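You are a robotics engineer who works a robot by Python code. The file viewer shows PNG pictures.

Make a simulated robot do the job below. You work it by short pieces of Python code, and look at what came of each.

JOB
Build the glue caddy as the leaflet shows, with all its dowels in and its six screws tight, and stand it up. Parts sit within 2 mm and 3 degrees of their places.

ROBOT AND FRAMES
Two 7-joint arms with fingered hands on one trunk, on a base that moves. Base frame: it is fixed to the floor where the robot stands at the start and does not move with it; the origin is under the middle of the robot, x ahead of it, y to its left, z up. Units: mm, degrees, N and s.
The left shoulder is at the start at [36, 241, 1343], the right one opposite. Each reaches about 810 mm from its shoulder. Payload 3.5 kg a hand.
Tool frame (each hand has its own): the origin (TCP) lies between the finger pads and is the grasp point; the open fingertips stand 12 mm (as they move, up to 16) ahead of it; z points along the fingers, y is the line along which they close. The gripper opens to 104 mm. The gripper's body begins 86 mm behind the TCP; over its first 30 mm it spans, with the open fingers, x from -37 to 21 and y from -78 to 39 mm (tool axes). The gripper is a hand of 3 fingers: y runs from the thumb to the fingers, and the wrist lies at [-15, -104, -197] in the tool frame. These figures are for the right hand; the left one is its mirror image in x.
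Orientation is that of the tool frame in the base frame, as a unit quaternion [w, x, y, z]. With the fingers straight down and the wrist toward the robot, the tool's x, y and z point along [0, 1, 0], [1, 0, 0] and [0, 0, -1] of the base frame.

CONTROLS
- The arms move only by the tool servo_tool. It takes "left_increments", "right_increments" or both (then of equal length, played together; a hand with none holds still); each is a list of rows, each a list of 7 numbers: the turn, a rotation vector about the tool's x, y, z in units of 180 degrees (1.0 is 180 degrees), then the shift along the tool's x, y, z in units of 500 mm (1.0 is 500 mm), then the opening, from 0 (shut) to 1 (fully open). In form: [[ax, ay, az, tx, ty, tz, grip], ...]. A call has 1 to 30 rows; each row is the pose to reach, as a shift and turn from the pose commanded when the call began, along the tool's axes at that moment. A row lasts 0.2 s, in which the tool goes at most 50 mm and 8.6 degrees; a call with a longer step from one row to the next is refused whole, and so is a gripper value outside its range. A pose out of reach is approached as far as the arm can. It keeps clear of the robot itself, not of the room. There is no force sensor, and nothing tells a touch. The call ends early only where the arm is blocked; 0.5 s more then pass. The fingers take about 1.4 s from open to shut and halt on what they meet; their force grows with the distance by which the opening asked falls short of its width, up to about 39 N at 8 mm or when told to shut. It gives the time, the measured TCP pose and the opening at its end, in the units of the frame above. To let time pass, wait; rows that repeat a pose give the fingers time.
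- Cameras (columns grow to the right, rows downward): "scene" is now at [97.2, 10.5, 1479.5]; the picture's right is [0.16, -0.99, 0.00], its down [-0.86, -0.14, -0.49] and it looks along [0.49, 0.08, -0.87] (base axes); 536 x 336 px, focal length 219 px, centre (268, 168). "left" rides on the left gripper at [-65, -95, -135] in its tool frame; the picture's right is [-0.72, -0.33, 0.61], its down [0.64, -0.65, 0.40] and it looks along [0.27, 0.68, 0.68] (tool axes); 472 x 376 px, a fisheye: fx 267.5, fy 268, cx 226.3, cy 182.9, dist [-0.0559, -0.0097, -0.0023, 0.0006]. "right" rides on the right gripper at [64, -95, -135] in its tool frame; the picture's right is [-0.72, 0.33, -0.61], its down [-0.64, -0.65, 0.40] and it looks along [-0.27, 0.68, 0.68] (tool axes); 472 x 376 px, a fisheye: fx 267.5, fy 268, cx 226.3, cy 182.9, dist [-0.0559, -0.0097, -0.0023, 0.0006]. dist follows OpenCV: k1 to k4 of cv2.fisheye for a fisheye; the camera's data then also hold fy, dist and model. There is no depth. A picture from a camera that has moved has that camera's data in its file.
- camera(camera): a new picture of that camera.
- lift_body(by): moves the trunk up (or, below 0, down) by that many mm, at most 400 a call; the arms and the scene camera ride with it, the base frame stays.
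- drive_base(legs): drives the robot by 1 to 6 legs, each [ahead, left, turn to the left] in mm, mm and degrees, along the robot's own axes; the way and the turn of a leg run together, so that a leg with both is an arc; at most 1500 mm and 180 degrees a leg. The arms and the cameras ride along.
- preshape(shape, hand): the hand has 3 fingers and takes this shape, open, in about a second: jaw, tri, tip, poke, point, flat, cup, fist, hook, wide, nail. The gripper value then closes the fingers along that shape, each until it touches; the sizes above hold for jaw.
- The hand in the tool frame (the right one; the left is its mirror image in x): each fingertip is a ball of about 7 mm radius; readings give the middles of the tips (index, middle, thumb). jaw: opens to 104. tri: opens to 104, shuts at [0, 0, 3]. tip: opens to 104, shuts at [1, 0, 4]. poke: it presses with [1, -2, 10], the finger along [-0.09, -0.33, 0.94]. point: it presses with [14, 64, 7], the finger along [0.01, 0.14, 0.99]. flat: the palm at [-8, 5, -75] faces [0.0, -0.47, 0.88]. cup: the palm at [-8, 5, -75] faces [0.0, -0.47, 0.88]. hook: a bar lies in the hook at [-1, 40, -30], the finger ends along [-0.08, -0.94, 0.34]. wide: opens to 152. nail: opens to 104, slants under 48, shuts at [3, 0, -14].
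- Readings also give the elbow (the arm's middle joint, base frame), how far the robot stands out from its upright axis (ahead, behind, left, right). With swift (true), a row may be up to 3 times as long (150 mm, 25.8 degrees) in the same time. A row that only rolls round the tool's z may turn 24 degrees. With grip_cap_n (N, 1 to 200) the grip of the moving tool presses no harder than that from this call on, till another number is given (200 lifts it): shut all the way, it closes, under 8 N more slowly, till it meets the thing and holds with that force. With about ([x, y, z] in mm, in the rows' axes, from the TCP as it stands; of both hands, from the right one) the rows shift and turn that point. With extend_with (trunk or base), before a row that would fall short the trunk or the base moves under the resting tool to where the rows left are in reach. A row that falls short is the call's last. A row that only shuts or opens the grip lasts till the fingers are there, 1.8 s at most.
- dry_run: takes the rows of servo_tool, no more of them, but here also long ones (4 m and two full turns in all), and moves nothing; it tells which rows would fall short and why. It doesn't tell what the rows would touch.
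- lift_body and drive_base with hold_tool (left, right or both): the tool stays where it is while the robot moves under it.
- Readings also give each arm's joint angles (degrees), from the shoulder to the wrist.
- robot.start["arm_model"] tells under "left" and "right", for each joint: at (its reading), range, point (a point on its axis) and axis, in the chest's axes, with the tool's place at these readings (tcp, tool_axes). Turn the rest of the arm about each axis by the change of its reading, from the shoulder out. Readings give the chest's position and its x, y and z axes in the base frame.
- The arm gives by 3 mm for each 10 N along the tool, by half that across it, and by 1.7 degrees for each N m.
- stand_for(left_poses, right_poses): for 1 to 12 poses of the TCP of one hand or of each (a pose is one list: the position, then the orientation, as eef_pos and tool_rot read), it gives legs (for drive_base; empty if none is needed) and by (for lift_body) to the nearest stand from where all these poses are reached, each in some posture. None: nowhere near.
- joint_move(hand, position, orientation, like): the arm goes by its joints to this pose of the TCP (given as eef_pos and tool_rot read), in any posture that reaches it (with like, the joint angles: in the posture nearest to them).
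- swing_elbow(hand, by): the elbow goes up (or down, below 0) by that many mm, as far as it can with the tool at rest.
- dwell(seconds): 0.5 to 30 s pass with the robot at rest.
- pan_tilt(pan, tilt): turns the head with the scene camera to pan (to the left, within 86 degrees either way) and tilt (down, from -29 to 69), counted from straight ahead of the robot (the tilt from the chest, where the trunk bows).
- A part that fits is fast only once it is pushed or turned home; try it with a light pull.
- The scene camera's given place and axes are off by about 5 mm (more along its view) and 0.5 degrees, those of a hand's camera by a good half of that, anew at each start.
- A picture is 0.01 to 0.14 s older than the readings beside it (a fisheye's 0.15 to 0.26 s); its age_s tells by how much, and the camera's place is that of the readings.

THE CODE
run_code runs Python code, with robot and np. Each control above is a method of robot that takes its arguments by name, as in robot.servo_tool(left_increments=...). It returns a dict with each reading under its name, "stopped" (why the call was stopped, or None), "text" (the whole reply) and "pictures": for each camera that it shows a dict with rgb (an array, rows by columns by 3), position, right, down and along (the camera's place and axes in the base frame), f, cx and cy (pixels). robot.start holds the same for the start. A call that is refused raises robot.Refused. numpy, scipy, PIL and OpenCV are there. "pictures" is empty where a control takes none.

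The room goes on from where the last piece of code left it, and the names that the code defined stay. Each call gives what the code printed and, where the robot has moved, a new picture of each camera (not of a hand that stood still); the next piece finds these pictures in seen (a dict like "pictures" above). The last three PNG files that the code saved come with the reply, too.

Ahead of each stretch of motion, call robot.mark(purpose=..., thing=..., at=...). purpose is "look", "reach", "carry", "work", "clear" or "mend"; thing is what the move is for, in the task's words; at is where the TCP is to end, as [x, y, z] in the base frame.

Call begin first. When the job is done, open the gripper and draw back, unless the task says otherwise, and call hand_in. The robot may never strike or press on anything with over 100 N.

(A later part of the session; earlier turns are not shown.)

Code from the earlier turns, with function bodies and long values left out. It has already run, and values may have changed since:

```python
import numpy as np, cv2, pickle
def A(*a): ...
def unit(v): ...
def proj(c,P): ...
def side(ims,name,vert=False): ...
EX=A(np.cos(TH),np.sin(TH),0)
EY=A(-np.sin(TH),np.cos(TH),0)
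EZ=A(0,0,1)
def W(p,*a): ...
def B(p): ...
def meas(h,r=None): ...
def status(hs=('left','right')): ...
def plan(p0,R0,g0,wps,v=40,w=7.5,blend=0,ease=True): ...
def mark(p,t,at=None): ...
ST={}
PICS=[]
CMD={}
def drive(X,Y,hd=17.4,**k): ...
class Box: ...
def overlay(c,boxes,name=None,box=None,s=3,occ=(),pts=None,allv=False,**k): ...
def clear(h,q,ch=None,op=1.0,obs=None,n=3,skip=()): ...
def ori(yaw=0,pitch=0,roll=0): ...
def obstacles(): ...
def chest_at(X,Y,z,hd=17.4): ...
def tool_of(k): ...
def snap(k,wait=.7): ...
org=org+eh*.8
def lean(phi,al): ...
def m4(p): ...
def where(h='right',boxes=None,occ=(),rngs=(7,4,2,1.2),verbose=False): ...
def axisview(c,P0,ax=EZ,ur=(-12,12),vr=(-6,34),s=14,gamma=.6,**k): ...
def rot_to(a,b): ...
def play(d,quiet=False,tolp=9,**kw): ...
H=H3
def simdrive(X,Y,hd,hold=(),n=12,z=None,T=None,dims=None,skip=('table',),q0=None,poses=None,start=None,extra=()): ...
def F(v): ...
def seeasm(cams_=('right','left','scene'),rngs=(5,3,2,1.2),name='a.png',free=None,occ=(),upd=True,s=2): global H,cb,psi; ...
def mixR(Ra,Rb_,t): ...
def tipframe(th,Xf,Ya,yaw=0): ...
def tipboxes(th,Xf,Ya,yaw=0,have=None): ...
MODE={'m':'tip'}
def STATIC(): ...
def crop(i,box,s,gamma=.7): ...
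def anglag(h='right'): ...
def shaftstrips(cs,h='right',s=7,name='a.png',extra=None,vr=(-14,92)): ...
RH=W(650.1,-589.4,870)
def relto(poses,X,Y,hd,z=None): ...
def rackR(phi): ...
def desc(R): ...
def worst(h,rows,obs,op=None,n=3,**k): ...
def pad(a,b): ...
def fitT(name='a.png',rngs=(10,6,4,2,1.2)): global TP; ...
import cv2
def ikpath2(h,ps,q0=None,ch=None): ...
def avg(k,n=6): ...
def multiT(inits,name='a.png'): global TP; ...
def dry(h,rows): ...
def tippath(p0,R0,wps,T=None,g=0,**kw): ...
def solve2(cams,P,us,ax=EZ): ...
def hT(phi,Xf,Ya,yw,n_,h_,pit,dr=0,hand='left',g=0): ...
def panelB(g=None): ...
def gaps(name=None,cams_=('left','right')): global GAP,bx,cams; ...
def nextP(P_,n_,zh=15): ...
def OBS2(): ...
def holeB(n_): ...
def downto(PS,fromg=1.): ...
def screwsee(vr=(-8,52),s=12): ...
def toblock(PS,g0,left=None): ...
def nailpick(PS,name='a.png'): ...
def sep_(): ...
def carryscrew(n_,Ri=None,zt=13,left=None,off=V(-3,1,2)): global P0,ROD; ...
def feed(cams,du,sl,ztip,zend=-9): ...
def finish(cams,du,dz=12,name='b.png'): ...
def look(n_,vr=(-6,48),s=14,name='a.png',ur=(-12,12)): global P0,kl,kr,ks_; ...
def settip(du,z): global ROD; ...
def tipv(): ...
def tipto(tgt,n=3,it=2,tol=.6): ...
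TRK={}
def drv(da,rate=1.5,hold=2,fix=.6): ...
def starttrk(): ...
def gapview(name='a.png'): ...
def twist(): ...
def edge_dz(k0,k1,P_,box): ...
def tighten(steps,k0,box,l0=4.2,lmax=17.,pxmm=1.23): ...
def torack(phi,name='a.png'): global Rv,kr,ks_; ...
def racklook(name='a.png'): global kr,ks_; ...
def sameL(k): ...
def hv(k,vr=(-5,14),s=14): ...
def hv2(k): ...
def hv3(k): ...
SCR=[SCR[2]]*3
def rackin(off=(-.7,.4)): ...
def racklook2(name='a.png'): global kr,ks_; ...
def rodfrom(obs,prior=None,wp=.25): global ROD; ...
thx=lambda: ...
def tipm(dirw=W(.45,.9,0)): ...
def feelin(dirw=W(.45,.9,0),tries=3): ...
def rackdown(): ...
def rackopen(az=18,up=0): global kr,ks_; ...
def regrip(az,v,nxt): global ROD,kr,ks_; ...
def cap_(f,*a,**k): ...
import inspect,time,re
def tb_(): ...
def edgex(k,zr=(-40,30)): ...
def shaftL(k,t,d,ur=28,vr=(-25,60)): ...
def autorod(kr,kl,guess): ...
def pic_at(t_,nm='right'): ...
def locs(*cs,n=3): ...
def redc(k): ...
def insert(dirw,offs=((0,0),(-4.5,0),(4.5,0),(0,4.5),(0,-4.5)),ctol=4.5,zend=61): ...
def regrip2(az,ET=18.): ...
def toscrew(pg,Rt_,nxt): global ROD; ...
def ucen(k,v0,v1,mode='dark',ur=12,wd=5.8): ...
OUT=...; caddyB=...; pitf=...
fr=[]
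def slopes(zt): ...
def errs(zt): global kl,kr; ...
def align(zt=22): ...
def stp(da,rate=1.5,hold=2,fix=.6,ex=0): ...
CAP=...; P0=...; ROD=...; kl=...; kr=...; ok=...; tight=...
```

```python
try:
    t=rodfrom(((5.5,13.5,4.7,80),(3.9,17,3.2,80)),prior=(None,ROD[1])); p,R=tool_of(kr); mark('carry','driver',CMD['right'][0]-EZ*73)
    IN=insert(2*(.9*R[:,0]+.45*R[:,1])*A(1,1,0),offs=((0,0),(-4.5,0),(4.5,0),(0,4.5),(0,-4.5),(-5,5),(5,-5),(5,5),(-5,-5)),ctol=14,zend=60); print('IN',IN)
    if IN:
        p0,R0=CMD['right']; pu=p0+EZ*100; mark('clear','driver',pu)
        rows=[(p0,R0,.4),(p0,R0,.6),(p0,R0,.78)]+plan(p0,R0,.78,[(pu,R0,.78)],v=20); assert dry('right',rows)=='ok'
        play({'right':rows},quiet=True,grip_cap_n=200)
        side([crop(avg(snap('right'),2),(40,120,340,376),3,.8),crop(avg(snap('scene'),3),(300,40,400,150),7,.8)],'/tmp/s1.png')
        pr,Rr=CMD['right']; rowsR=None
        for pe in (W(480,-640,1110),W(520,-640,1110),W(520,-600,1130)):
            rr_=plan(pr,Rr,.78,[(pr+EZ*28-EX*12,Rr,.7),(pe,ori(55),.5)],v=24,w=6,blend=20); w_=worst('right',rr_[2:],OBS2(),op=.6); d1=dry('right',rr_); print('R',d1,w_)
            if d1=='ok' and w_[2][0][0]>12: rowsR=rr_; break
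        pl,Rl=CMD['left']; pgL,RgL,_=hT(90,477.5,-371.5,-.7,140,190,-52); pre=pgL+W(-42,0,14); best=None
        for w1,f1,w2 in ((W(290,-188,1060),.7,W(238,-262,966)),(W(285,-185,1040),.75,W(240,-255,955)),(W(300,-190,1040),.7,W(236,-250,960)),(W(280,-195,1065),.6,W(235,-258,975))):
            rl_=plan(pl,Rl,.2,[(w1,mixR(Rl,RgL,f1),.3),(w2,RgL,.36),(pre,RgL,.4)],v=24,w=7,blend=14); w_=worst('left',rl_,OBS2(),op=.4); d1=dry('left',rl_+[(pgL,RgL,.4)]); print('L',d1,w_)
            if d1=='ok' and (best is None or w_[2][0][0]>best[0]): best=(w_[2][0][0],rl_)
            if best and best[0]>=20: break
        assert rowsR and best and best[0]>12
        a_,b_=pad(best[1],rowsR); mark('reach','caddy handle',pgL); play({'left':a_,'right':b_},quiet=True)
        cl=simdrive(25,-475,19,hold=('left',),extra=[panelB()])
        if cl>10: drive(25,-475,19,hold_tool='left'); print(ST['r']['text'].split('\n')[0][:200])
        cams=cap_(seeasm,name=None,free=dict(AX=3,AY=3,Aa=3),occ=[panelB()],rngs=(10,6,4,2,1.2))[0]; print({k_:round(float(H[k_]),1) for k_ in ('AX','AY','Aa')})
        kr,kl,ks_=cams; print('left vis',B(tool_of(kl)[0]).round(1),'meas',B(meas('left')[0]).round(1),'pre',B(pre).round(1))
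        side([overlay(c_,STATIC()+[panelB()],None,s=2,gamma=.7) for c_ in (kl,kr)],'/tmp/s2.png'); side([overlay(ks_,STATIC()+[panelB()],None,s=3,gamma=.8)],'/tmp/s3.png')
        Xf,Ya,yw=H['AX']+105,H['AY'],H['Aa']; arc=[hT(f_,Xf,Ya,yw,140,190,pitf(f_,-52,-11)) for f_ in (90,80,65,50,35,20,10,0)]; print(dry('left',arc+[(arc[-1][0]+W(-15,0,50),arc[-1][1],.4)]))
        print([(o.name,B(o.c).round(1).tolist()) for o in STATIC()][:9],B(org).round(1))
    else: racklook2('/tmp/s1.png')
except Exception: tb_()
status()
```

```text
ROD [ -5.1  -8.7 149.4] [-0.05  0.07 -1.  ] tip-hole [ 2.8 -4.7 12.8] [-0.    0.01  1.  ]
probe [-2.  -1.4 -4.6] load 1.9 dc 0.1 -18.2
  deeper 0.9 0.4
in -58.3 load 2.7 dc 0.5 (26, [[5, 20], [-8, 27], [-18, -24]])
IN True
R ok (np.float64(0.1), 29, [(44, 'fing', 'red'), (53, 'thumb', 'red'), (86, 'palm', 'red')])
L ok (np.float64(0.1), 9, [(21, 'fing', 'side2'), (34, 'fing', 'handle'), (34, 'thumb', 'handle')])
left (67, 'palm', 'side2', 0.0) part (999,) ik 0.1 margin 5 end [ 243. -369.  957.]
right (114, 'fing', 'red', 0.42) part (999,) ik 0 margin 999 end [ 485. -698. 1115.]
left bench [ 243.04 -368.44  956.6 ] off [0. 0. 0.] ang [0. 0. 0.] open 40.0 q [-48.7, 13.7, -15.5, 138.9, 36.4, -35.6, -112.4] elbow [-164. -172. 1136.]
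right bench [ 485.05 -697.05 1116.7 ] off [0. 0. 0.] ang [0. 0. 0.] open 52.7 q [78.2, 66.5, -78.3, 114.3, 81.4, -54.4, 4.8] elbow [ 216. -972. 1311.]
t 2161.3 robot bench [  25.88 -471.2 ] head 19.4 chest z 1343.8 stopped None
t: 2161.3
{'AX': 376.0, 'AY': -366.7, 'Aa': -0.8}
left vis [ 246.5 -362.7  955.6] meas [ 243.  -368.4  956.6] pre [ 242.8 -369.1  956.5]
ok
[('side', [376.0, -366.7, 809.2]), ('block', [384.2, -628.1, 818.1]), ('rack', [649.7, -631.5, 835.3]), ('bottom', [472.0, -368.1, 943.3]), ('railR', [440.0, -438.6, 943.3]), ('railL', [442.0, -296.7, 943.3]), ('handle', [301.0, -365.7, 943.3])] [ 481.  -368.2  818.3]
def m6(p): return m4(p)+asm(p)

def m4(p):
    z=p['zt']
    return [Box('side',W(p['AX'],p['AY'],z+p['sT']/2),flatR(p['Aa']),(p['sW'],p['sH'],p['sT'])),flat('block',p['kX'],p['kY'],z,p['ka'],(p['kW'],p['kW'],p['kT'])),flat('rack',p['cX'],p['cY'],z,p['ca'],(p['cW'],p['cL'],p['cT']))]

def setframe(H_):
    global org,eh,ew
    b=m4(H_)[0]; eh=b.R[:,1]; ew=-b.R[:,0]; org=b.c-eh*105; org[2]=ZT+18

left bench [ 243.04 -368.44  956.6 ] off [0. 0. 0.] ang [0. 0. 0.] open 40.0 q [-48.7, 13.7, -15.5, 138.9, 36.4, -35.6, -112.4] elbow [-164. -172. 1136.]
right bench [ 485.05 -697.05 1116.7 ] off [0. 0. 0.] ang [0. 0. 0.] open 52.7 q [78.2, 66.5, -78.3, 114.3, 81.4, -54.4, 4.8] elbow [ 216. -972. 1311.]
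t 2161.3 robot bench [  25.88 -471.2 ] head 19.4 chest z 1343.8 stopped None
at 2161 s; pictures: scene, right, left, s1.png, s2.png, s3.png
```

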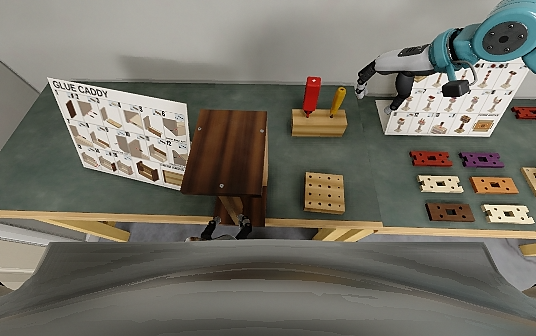

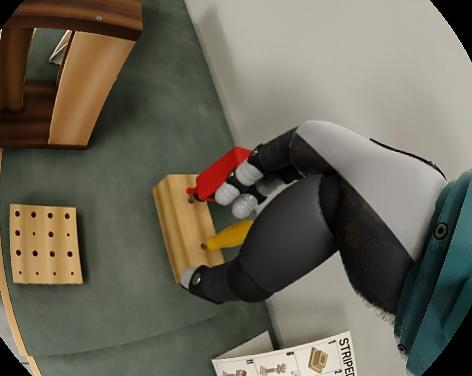

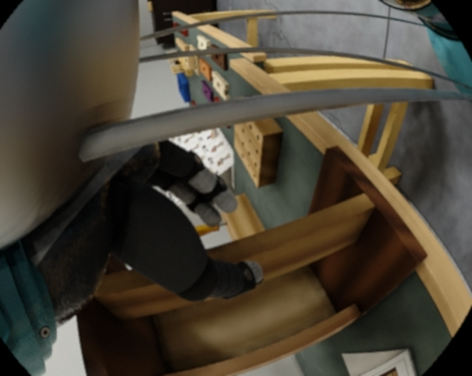

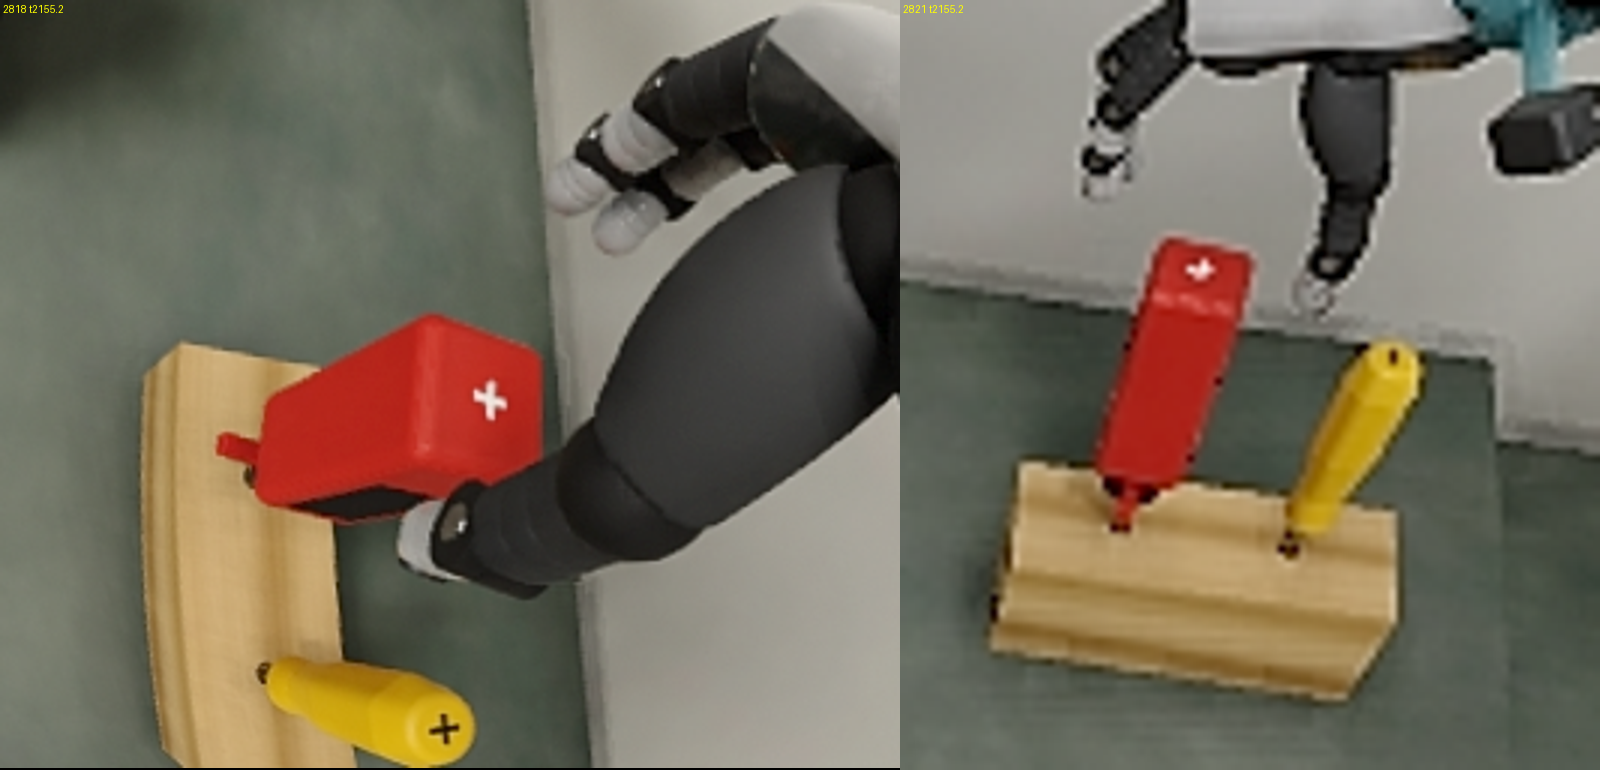

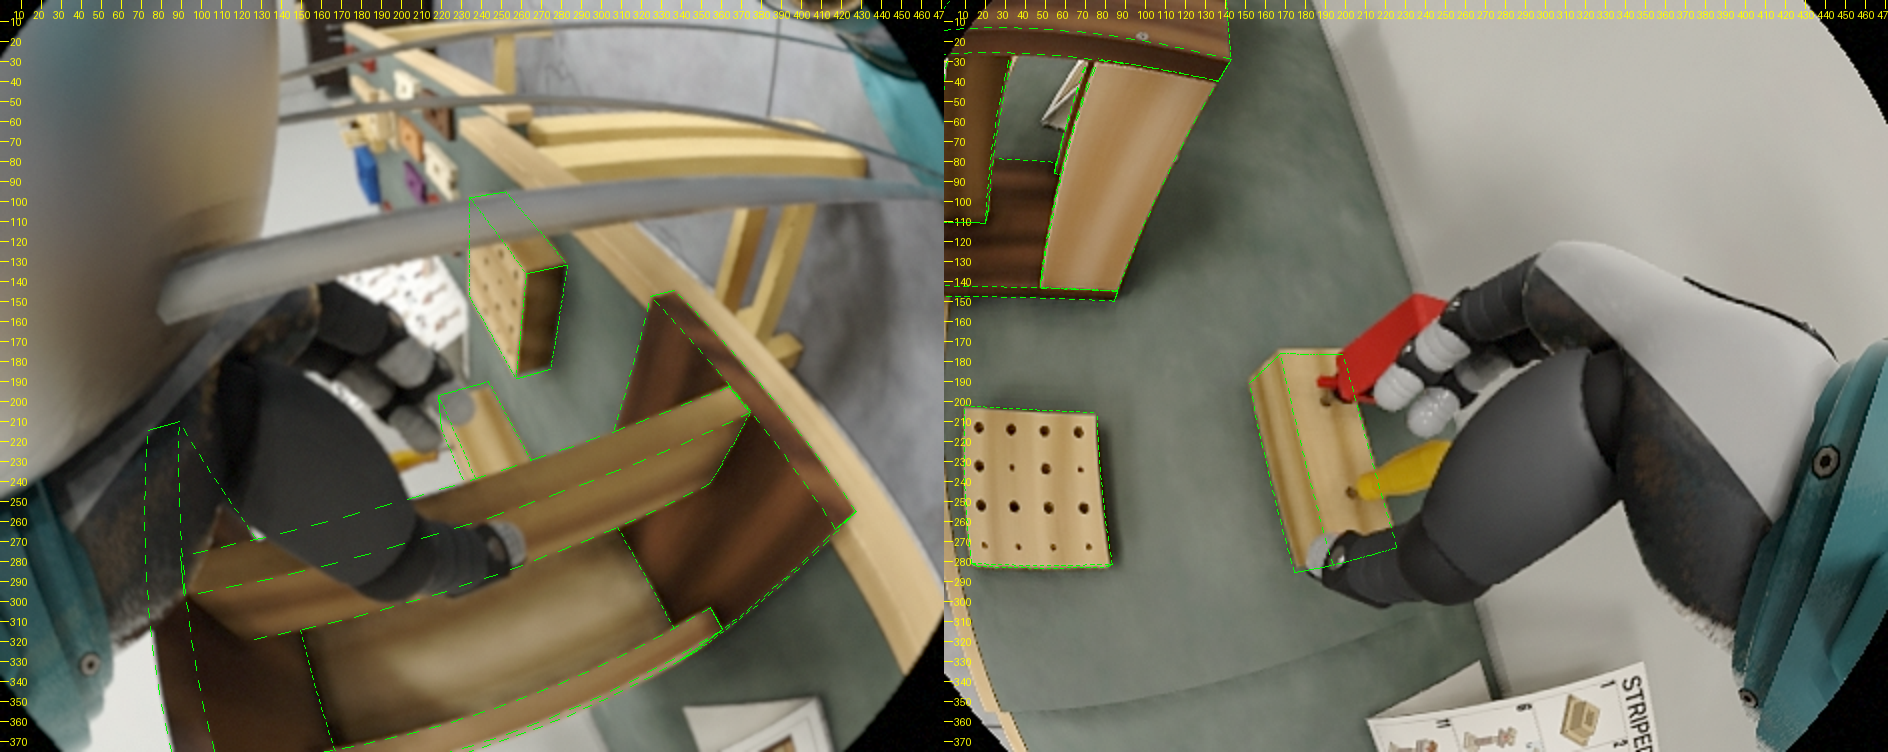

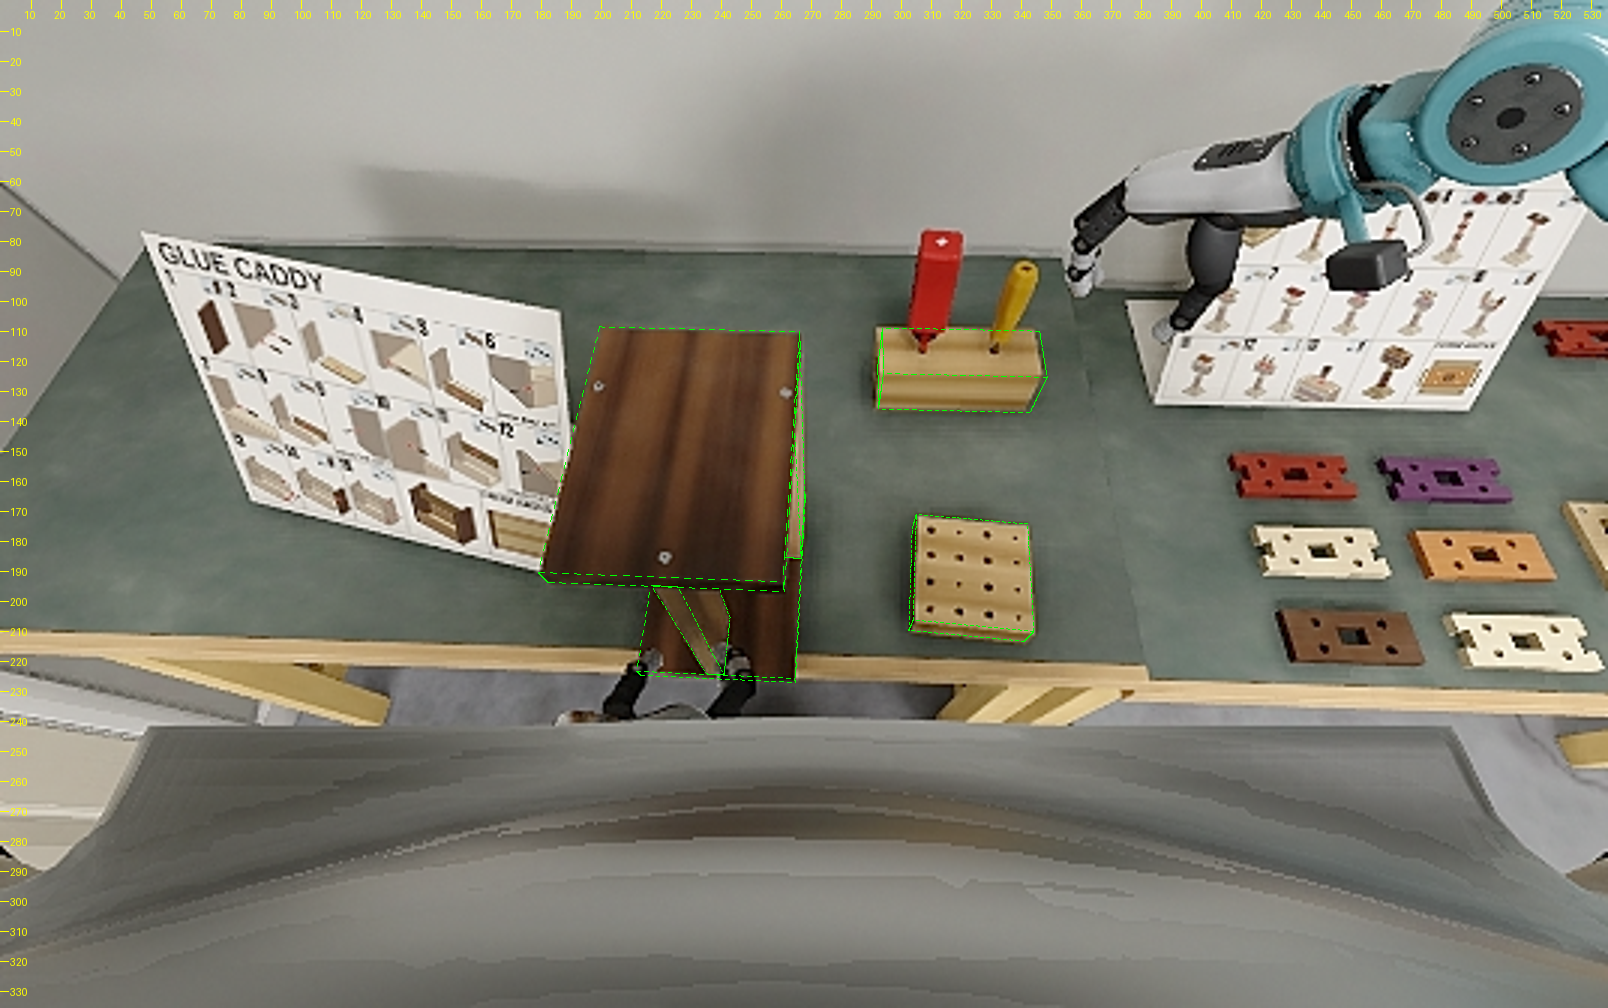

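```python
try:
    VOL=tool_of(kl)[0]-meas('left')[0]; Xf,Ya,yw=float(B(org)[0]),float(B(org)[1]),float(H['Aa']); HG=187
    def up_(th,g=0,dz=0.):
        p_,R_,_=hT(90-th,Xf,Ya,yw,140,HG,pitf(90-th,-52,-11),dr=float(np.interp(th,[0,18,32,55,72,90],[0,0,3,3,0,0]))); return (p_-VOL+EZ*dz,R_,g)
    pl,Rl=CMD['left']; pg,Rg,_=up_(0)
    rows=plan(pl,Rl,.4,[(pl*A(1,1,1)+(pg-pl)*.35+EY*float(B(pg-pl)[1])*.65,Rg,.4),(pg,Rg,.4)],v=12,w=4,blend=6)+[(pg,Rg,.25),(pg,Rg,0),(pg,Rg,0)]
    THS=(.8,2.5,5.5,9.5,14,19,24,29,34,39,44,49,54,59,64,68.5,72.5,76,79,81.5,83.7,85.5,87,88.2,89.2,90); arc=[up_(t_) for t_ in THS]+[up_(90,dz=-1.5)]
    d1=dry('left',rows+arc); w_={}
    for q_,t_ in zip(ikpath2('left',arc[:-1]),THS):
        for d_,a_,b_ in clear('left',q_[0],None,.1,obstacles()+[x for x in caddyB(90-t_,*B(W(Xf,Ya,0)-VOL)[:2],yw) if x.name!='handle'],n=3): w_[(a_,b_)]=min(d_,w_.get((a_,b_),999))
    print(d1,sorted((v_,k_) for k_,v_ in w_.items())[:3]); assert d1=='ok' and min(w_.values())>15
    mark('reach','caddy handle',pg); play({'left':rows},quiet=True,grip_cap_n=200); print('grip',ST['r']['left_opening'],ST['r']['left_fingertips'],'lag',B(meas('left')[0]-pg).round(1))
    assert 9<ST['r']['left_opening']<22 and np.linalg.norm(meas('left')[0]-pg)<9
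    mark('carry','glue caddy',arc[-1][0]); r=play({'left':arc},quiet=True,tolp=12); lag=B(meas('left')[0]-CMD['left'][0]); print('end',ST['r']['stopped'],ST['r']['left_opening'],ST['r']['left_fingertips'],'lag',lag.round(1),anglag('left').round(1))
    def mT(p): return caddyB(90-p['th'],p['Xf'],p['Ya'],p['yw'])+m4(p)[1:]
    TP=dict(H); TP.update(th=90.,Xf=Xf,Ya=Ya,yw=yw); MODE['m']='tip'
    cams=multiT([dict(th=90,Xf=Xf),dict(th=90,Xf=Xf-12),dict(th=84,Xf=Xf)],name=None); cams=fitT(name='/tmp/t1.png',rngs=(4,2,1.2)); kr,kl,ks_=cams
    if abs(TP['th']-90)<1.6 and lag[2]>-3 and 9<ST['r']['left_opening']<22 and np.linalg.norm(meas('left')[0]-arc[-1][0])<12:
        pl,Rl=CMD['left']
        for pe in (pl+W(-120,-15,135),pl+W(-80,-10,110),pl+W(-40,0,80)):
            rows=[(pl,Rl,.25),(pl,Rl,.42)]+plan(pl,Rl,.42,[(pl+W(-14,0,52),Rl,.5),(pe,Rl,.9)],v=22,blend=15); d1=dry('left',rows); w_=worst('left',rows[4:],obstacles()+caddyB(0,Xf,Ya,yw),op=.6); print(d1,w_)
            if d1=='ok' and w_[2][0][0]>10: mark('clear','glue caddy',pe); play({'left':rows},quiet=True); break
        cams=fitT(name=None,rngs=(4,2,1.2)); kr,kl,ks_=cams
except Exception: tb_()
try:
    side([crop(avg(snap('scene'),3),(150,20,370,230),6,.8)],'/tmp/t2.png'); side([crop(avg(snap('left'),2),(0,0,472,376),2,.7),crop(avg(snap('right'),2),(0,0,236,188),4,.7)],'/tmp/t3.png')
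except Exception: tb_()
status()
```

```text
ok [(36, ('cam', 'leaf')), (41, ('palm', 'side2')), (63, ('fing', 'side2'))]
grip 13.7 [[-5.3, 12.6, 4.2], [9.9, 12.4, 3.8], [-0.1, -14.1, 2.1]] lag [ 0.1 -0.9  0.3]
end None 10.7 [[-5.4, 12.9, 3.6], [9.9, 10.3, 2.6], [-5.0, -14.8, 1.9]] lag [-0.1 -0.7  9. ] [-0.3 -0.7 -0.1]
0.29 {'th': 89.8, 'Xf': 477.4, 'Ya': -384.6, 'yw': 7.5}
0.31 {'th': 89.5, 'Xf': 476.0, 'Ya': -387.7, 'yw': 8.2}
0.23 {'th': 88.4, 'Xf': 474.8, 'Ya': -375.5, 'yw': 4.7}
0.51 {'th': 90.0, 'Xf': 477.0, 'Ya': -394.3, 'yw': 10.3}
TCP h,w,n [199.6   -2.42 142.39] tips [[195.0, -14.2, 135.4], [199.0, -14.5, 150.4], [196.7, 13.0, 140.9]] y axis [-0.   -0.98 -0.2 ]
ok (np.float64(0.1), 18, [(39, 'thumb', 'handle'), (55, 'fing', 'handle'), (76, 'cam', 'leaf')])
0.56 {'th': 90.0, 'Xf': 478.4, 'Ya': -395.0, 'yw': 10.3}
TCP h,w,n [325.1    5.92  23.79] tips [[319.3, -46.6, 8.6], [322.8, -48.4, 24.6], [322.1, 60.2, 34.7]] y axis [-0.01 -0.98 -0.19]
left bench [ 497.53 -390.03 1126.8 ] off [0.7  0.82 1.57] ang [ 0.12 -0.04  0.04] open 94.0 q [51.0, 15.8, -30.5, 96.9, 65.2, -96.0, -45.9] elbow [ 285. -156. 1165.]
right bench [ 484.88 -696.26 1115.1 ] off [-0.17  0.79 -1.6 ] ang [-0.04  0.16  0.11] open 52.7 q [78.2, 66.5, -78.3, 114.3, 81.4, -54.4, 4.8] elbow [ 218. -972. 1312.]
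t 2174.6 robot bench [  25.78 -471.17] head 19.4 chest z 1343.5 stopped None
at 2175 s; pictures: scene, left, t1.png, t2.png, t3.png
```

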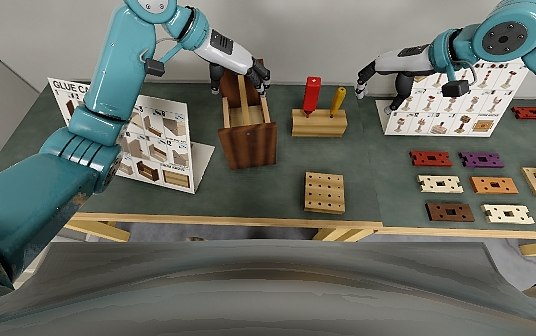

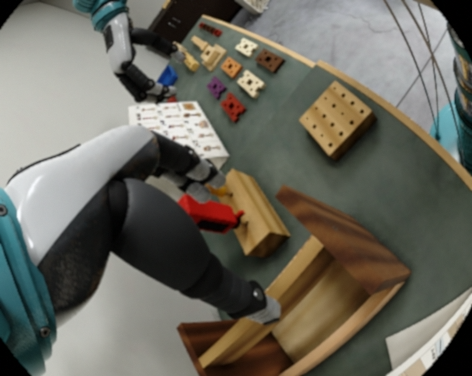

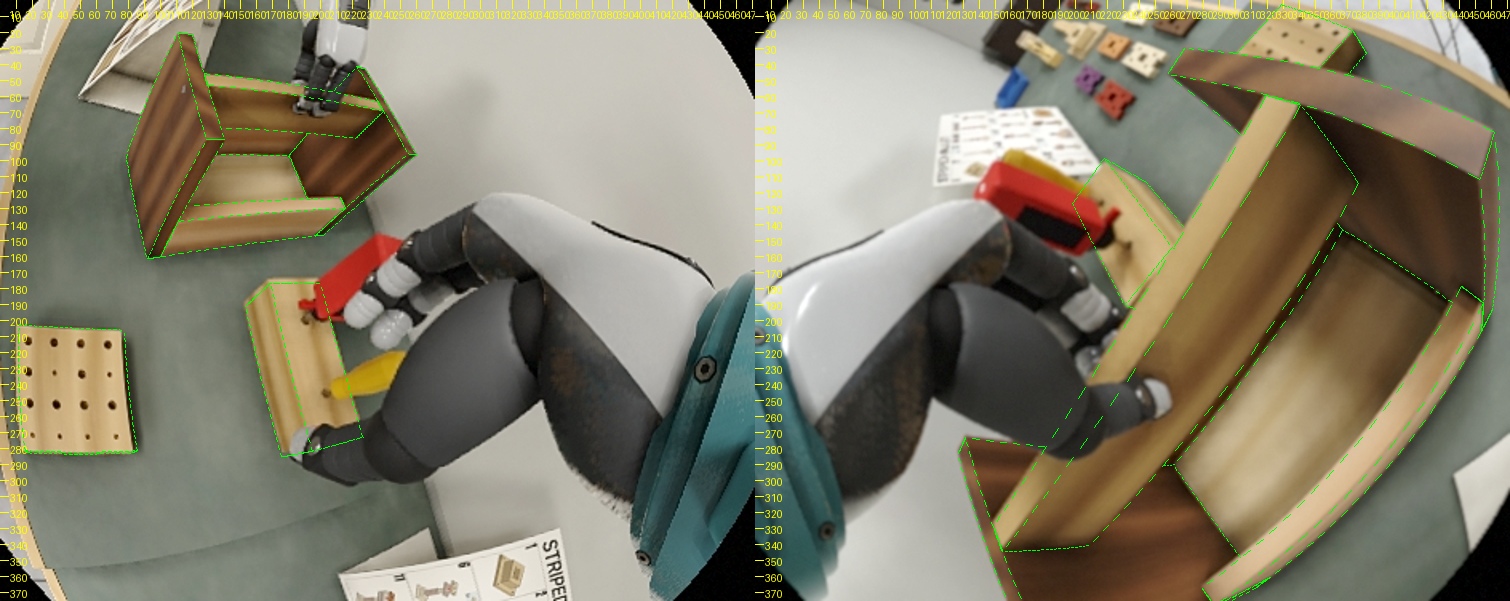

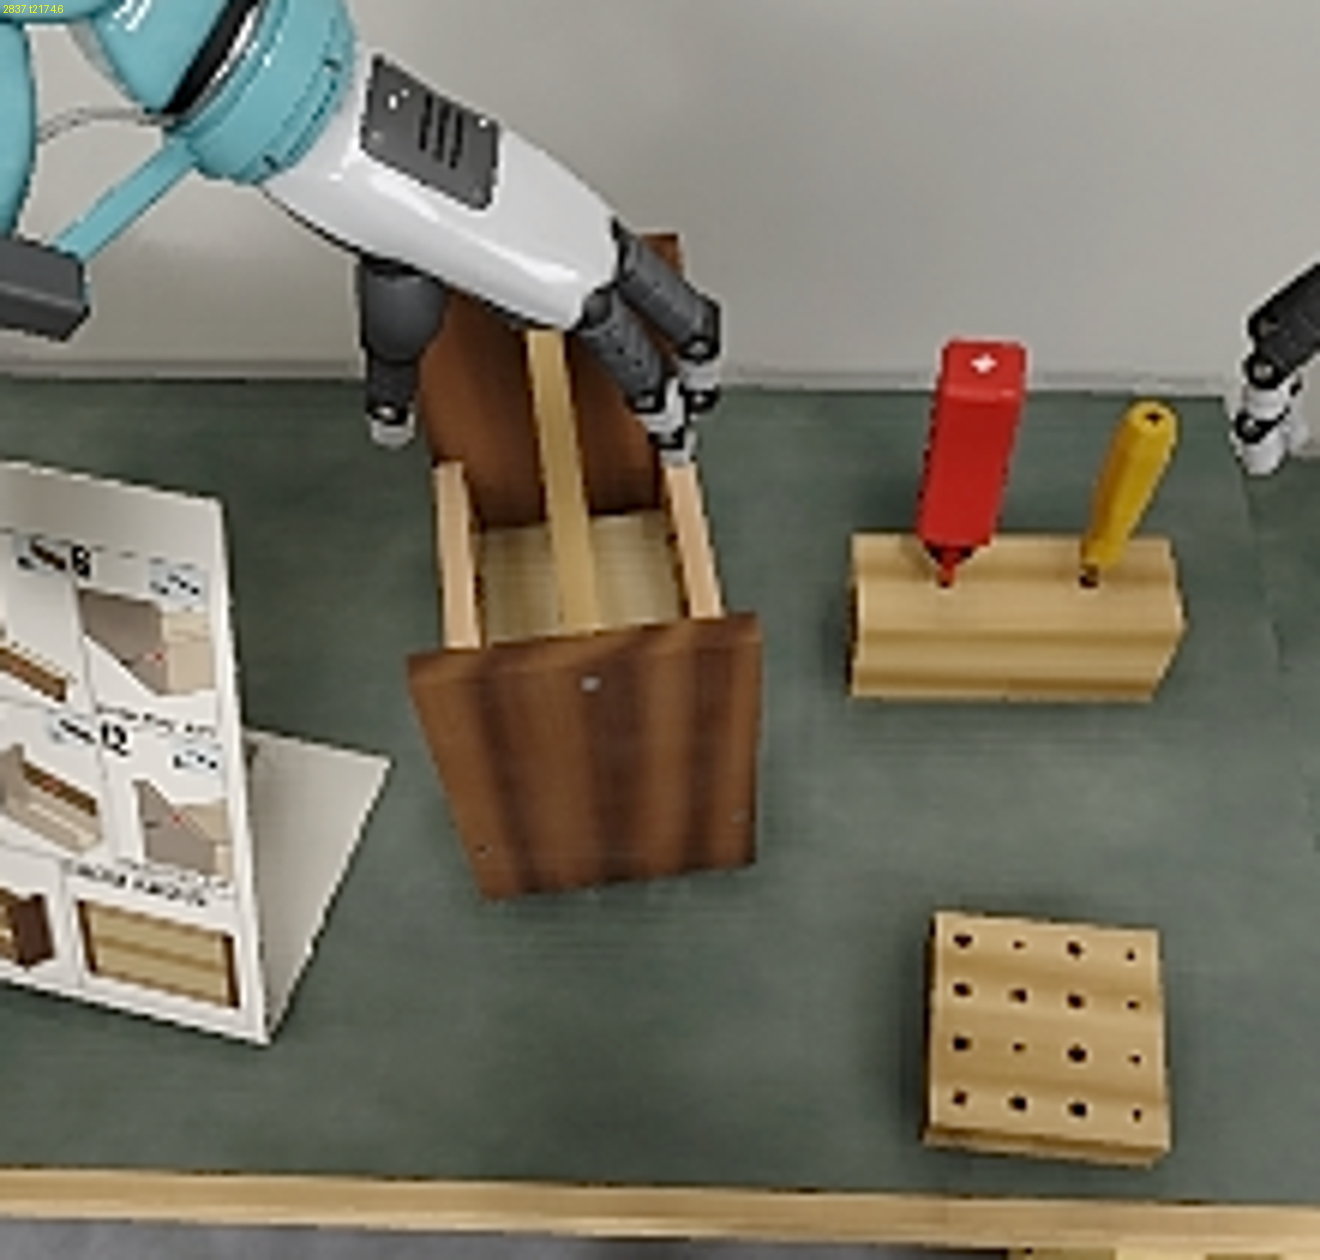

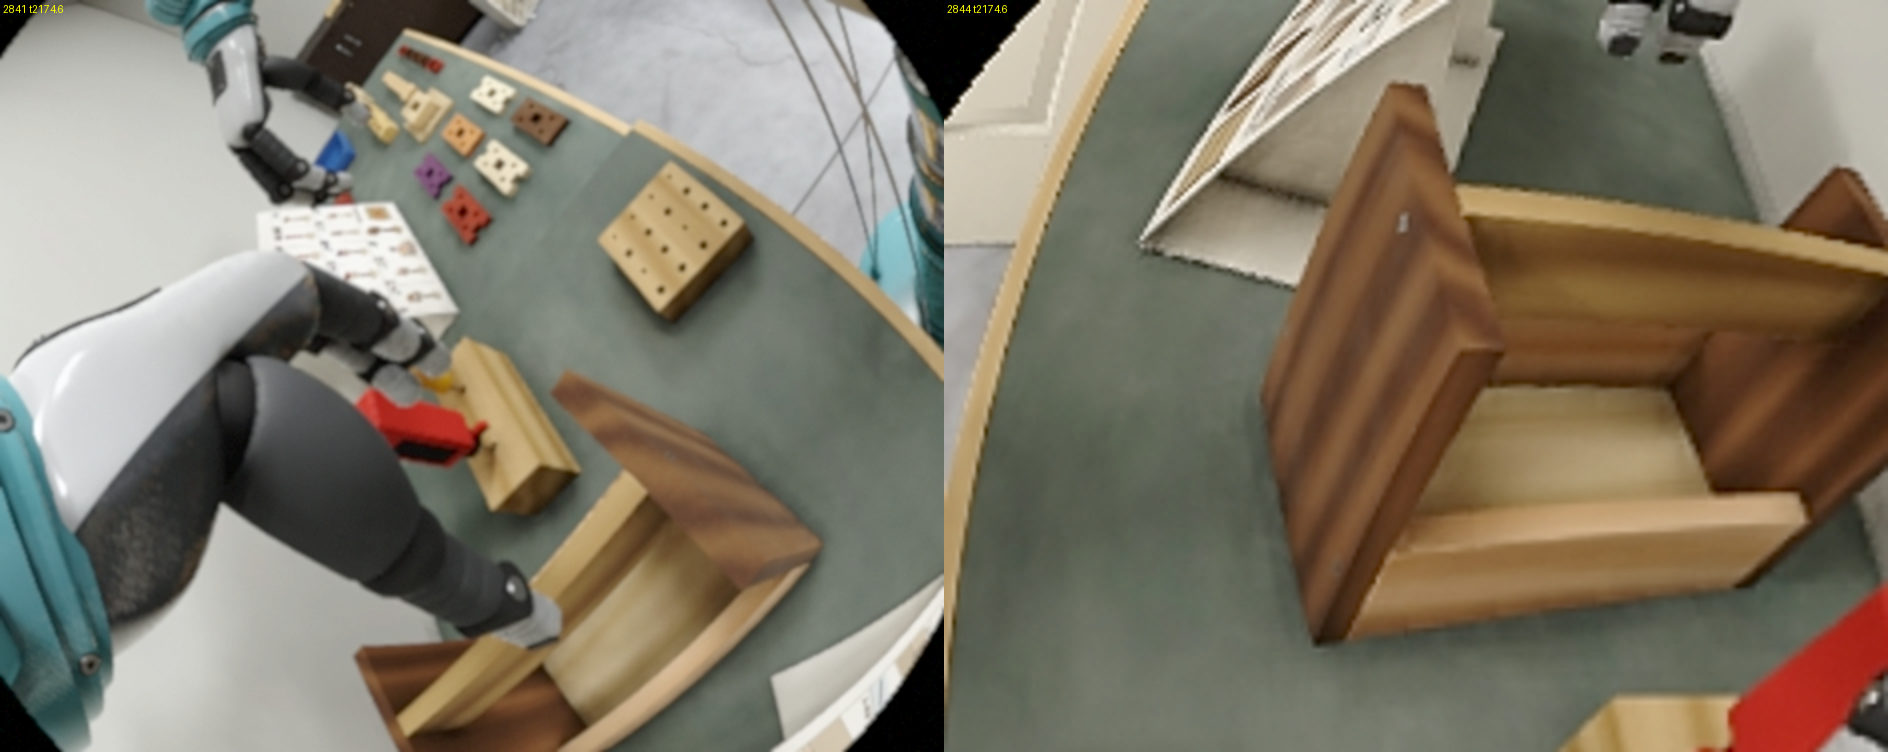

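```python
try:
    ims=[]; Pd=RH+EZ*70; last=-99
    for c in PICS:
        if c.get('name')=='scene' and c['t']<420 and c['t']-last>70:
            uv=proj(c,Pd)
            if 30<uv[0]<506 and 45<uv[1]<230 and (Pd-A(c['position']))@A(c['along'])>0:
                ims.append(crop(c,(int(uv[0]-26),int(uv[1]-40),int(uv[0]+40),int(uv[1]+40)),5,.8)); last=c['t']
    c=avg(snap('scene'),4); uv=proj(c,Pd); side(ims[:4]+[crop(c,(int(uv[0]-26),int(uv[1]-40),int(uv[0]+40),int(uv[1]+40)),5,.8)],'/tmp/u1.png')
    k_=avg(snap('right'),5); l_=avg(snap('left'),5)
    side([crop(k_,(70,10,265,170),5,.6),crop(c,(212,115,284,175),12,.6)],'/tmp/u2.png')
    cams=fitT(name=None,rngs=(3,2,1.2)); side([overlay(c_,mT(TP),None,s=2,gamma=.7) for c_ in cams[:2]],'/tmp/u3.png')
except Exception: tb_()
status()
```

```text
0.49 {'th': 90.0, 'Xf': 479.0, 'Ya': -395.6, 'yw': 9.9}
TCP h,w,n [329.01   7.55  19.53] tips [[323.7, -45.1, 4.6], [327.2, -46.8, 20.6], [325.6, 61.8, 30.2]] y axis [ 0.   -0.98 -0.18]
left bench [ 497.53 -390.03 1126.8 ] off [0.7  0.82 1.57] ang [ 0.12 -0.04  0.04] open 94.0 q [51.0, 15.8, -30.5, 96.9, 65.2, -96.0, -45.9] elbow [ 285. -156. 1165.]
right bench [ 484.88 -696.26 1115.1 ] off [-0.17  0.79 -1.6 ] ang [-0.04  0.16  0.11] open 52.7 q [78.2, 66.5, -78.3, 114.3, 81.4, -54.4, 4.8] elbow [ 218. -972. 1312.]
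t 2174.6 robot bench [  25.78 -471.17] head 19.4 chest z 1343.5 stopped None
at 2175 s; pictures: u1.png, u2.png, u3.png
```

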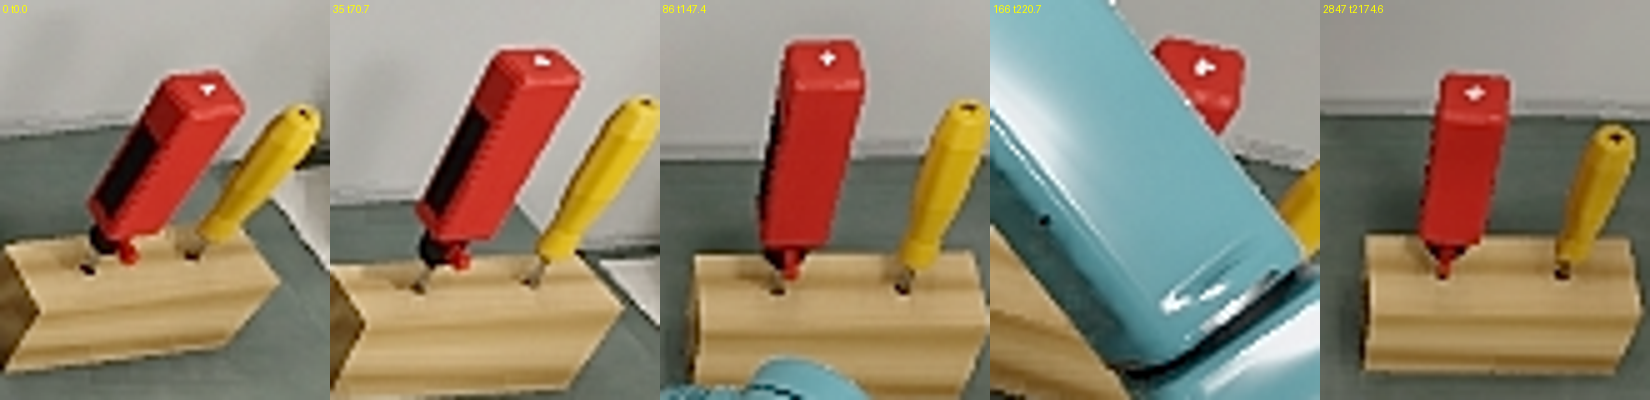

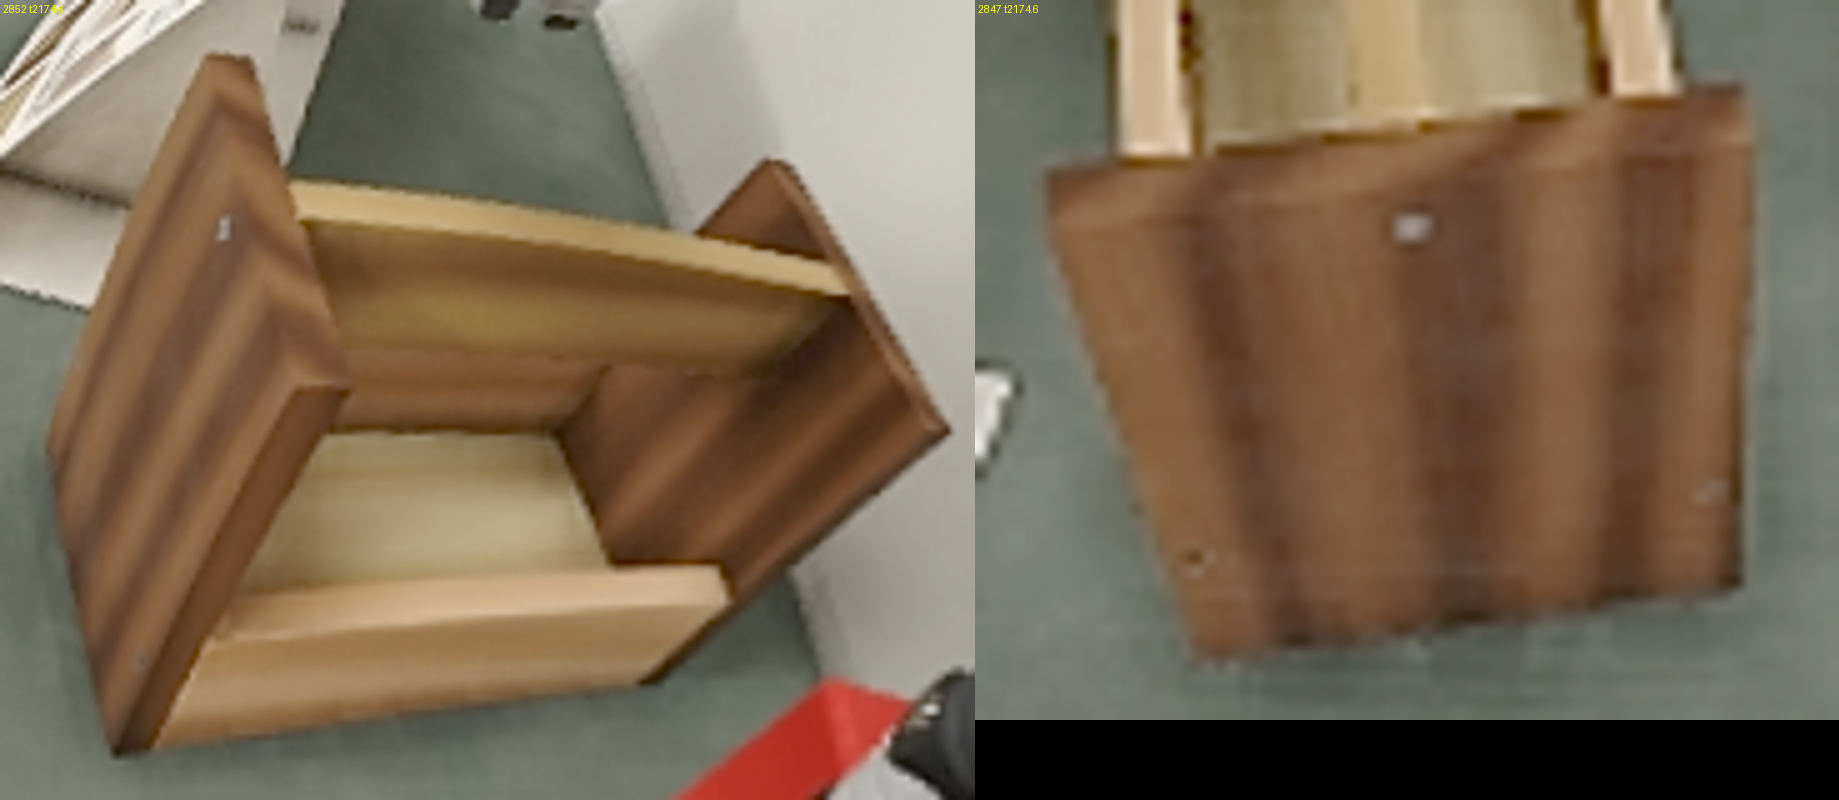

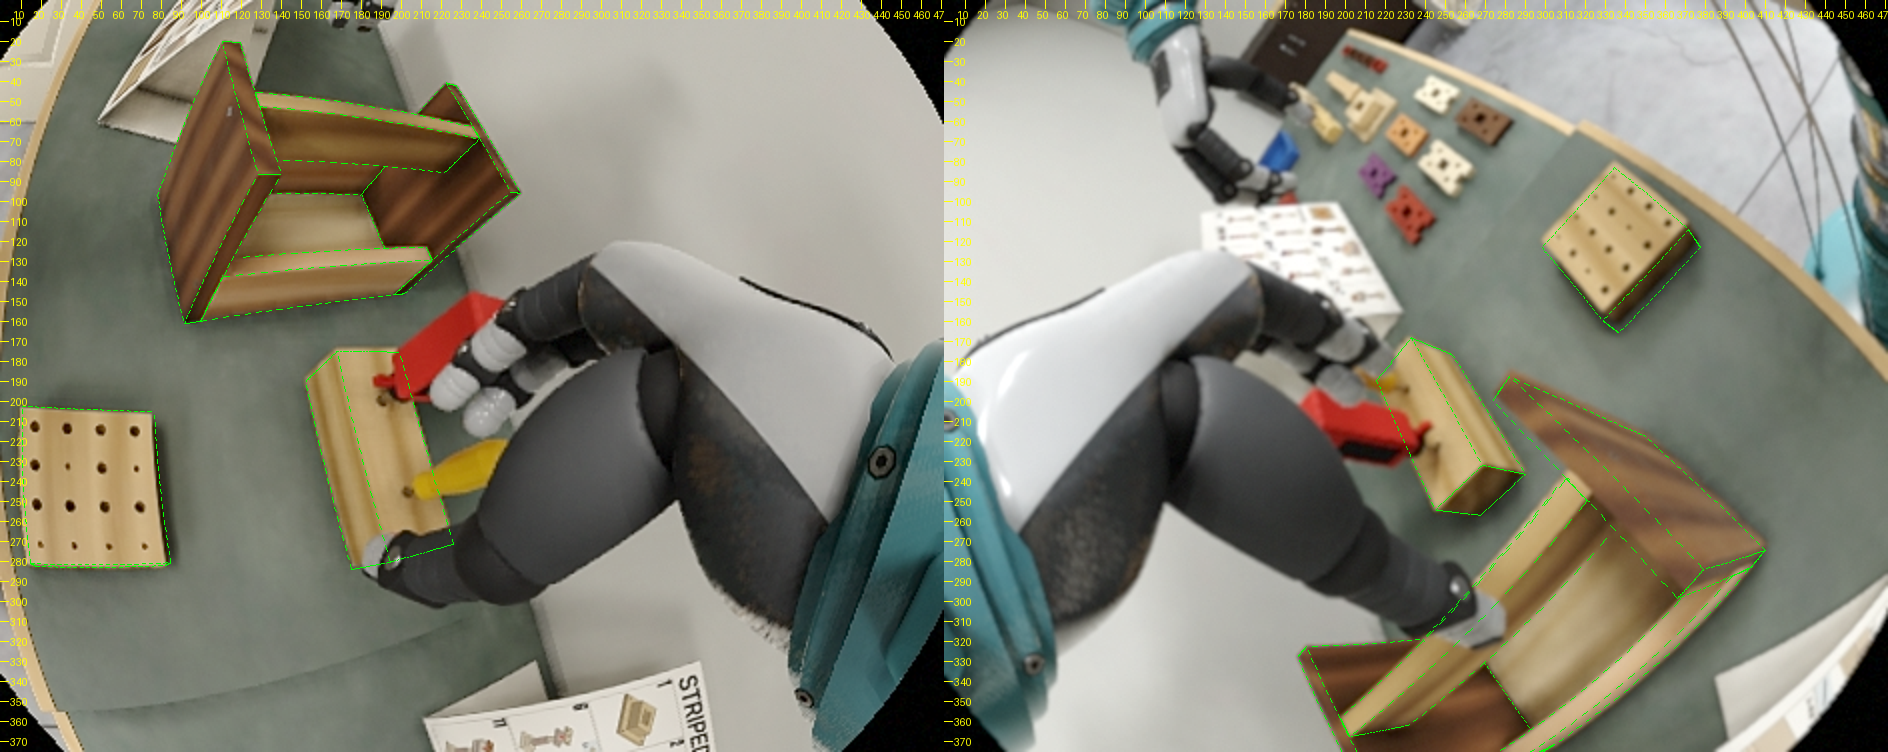

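Request:
hand_in()

```text
Handed in.
```

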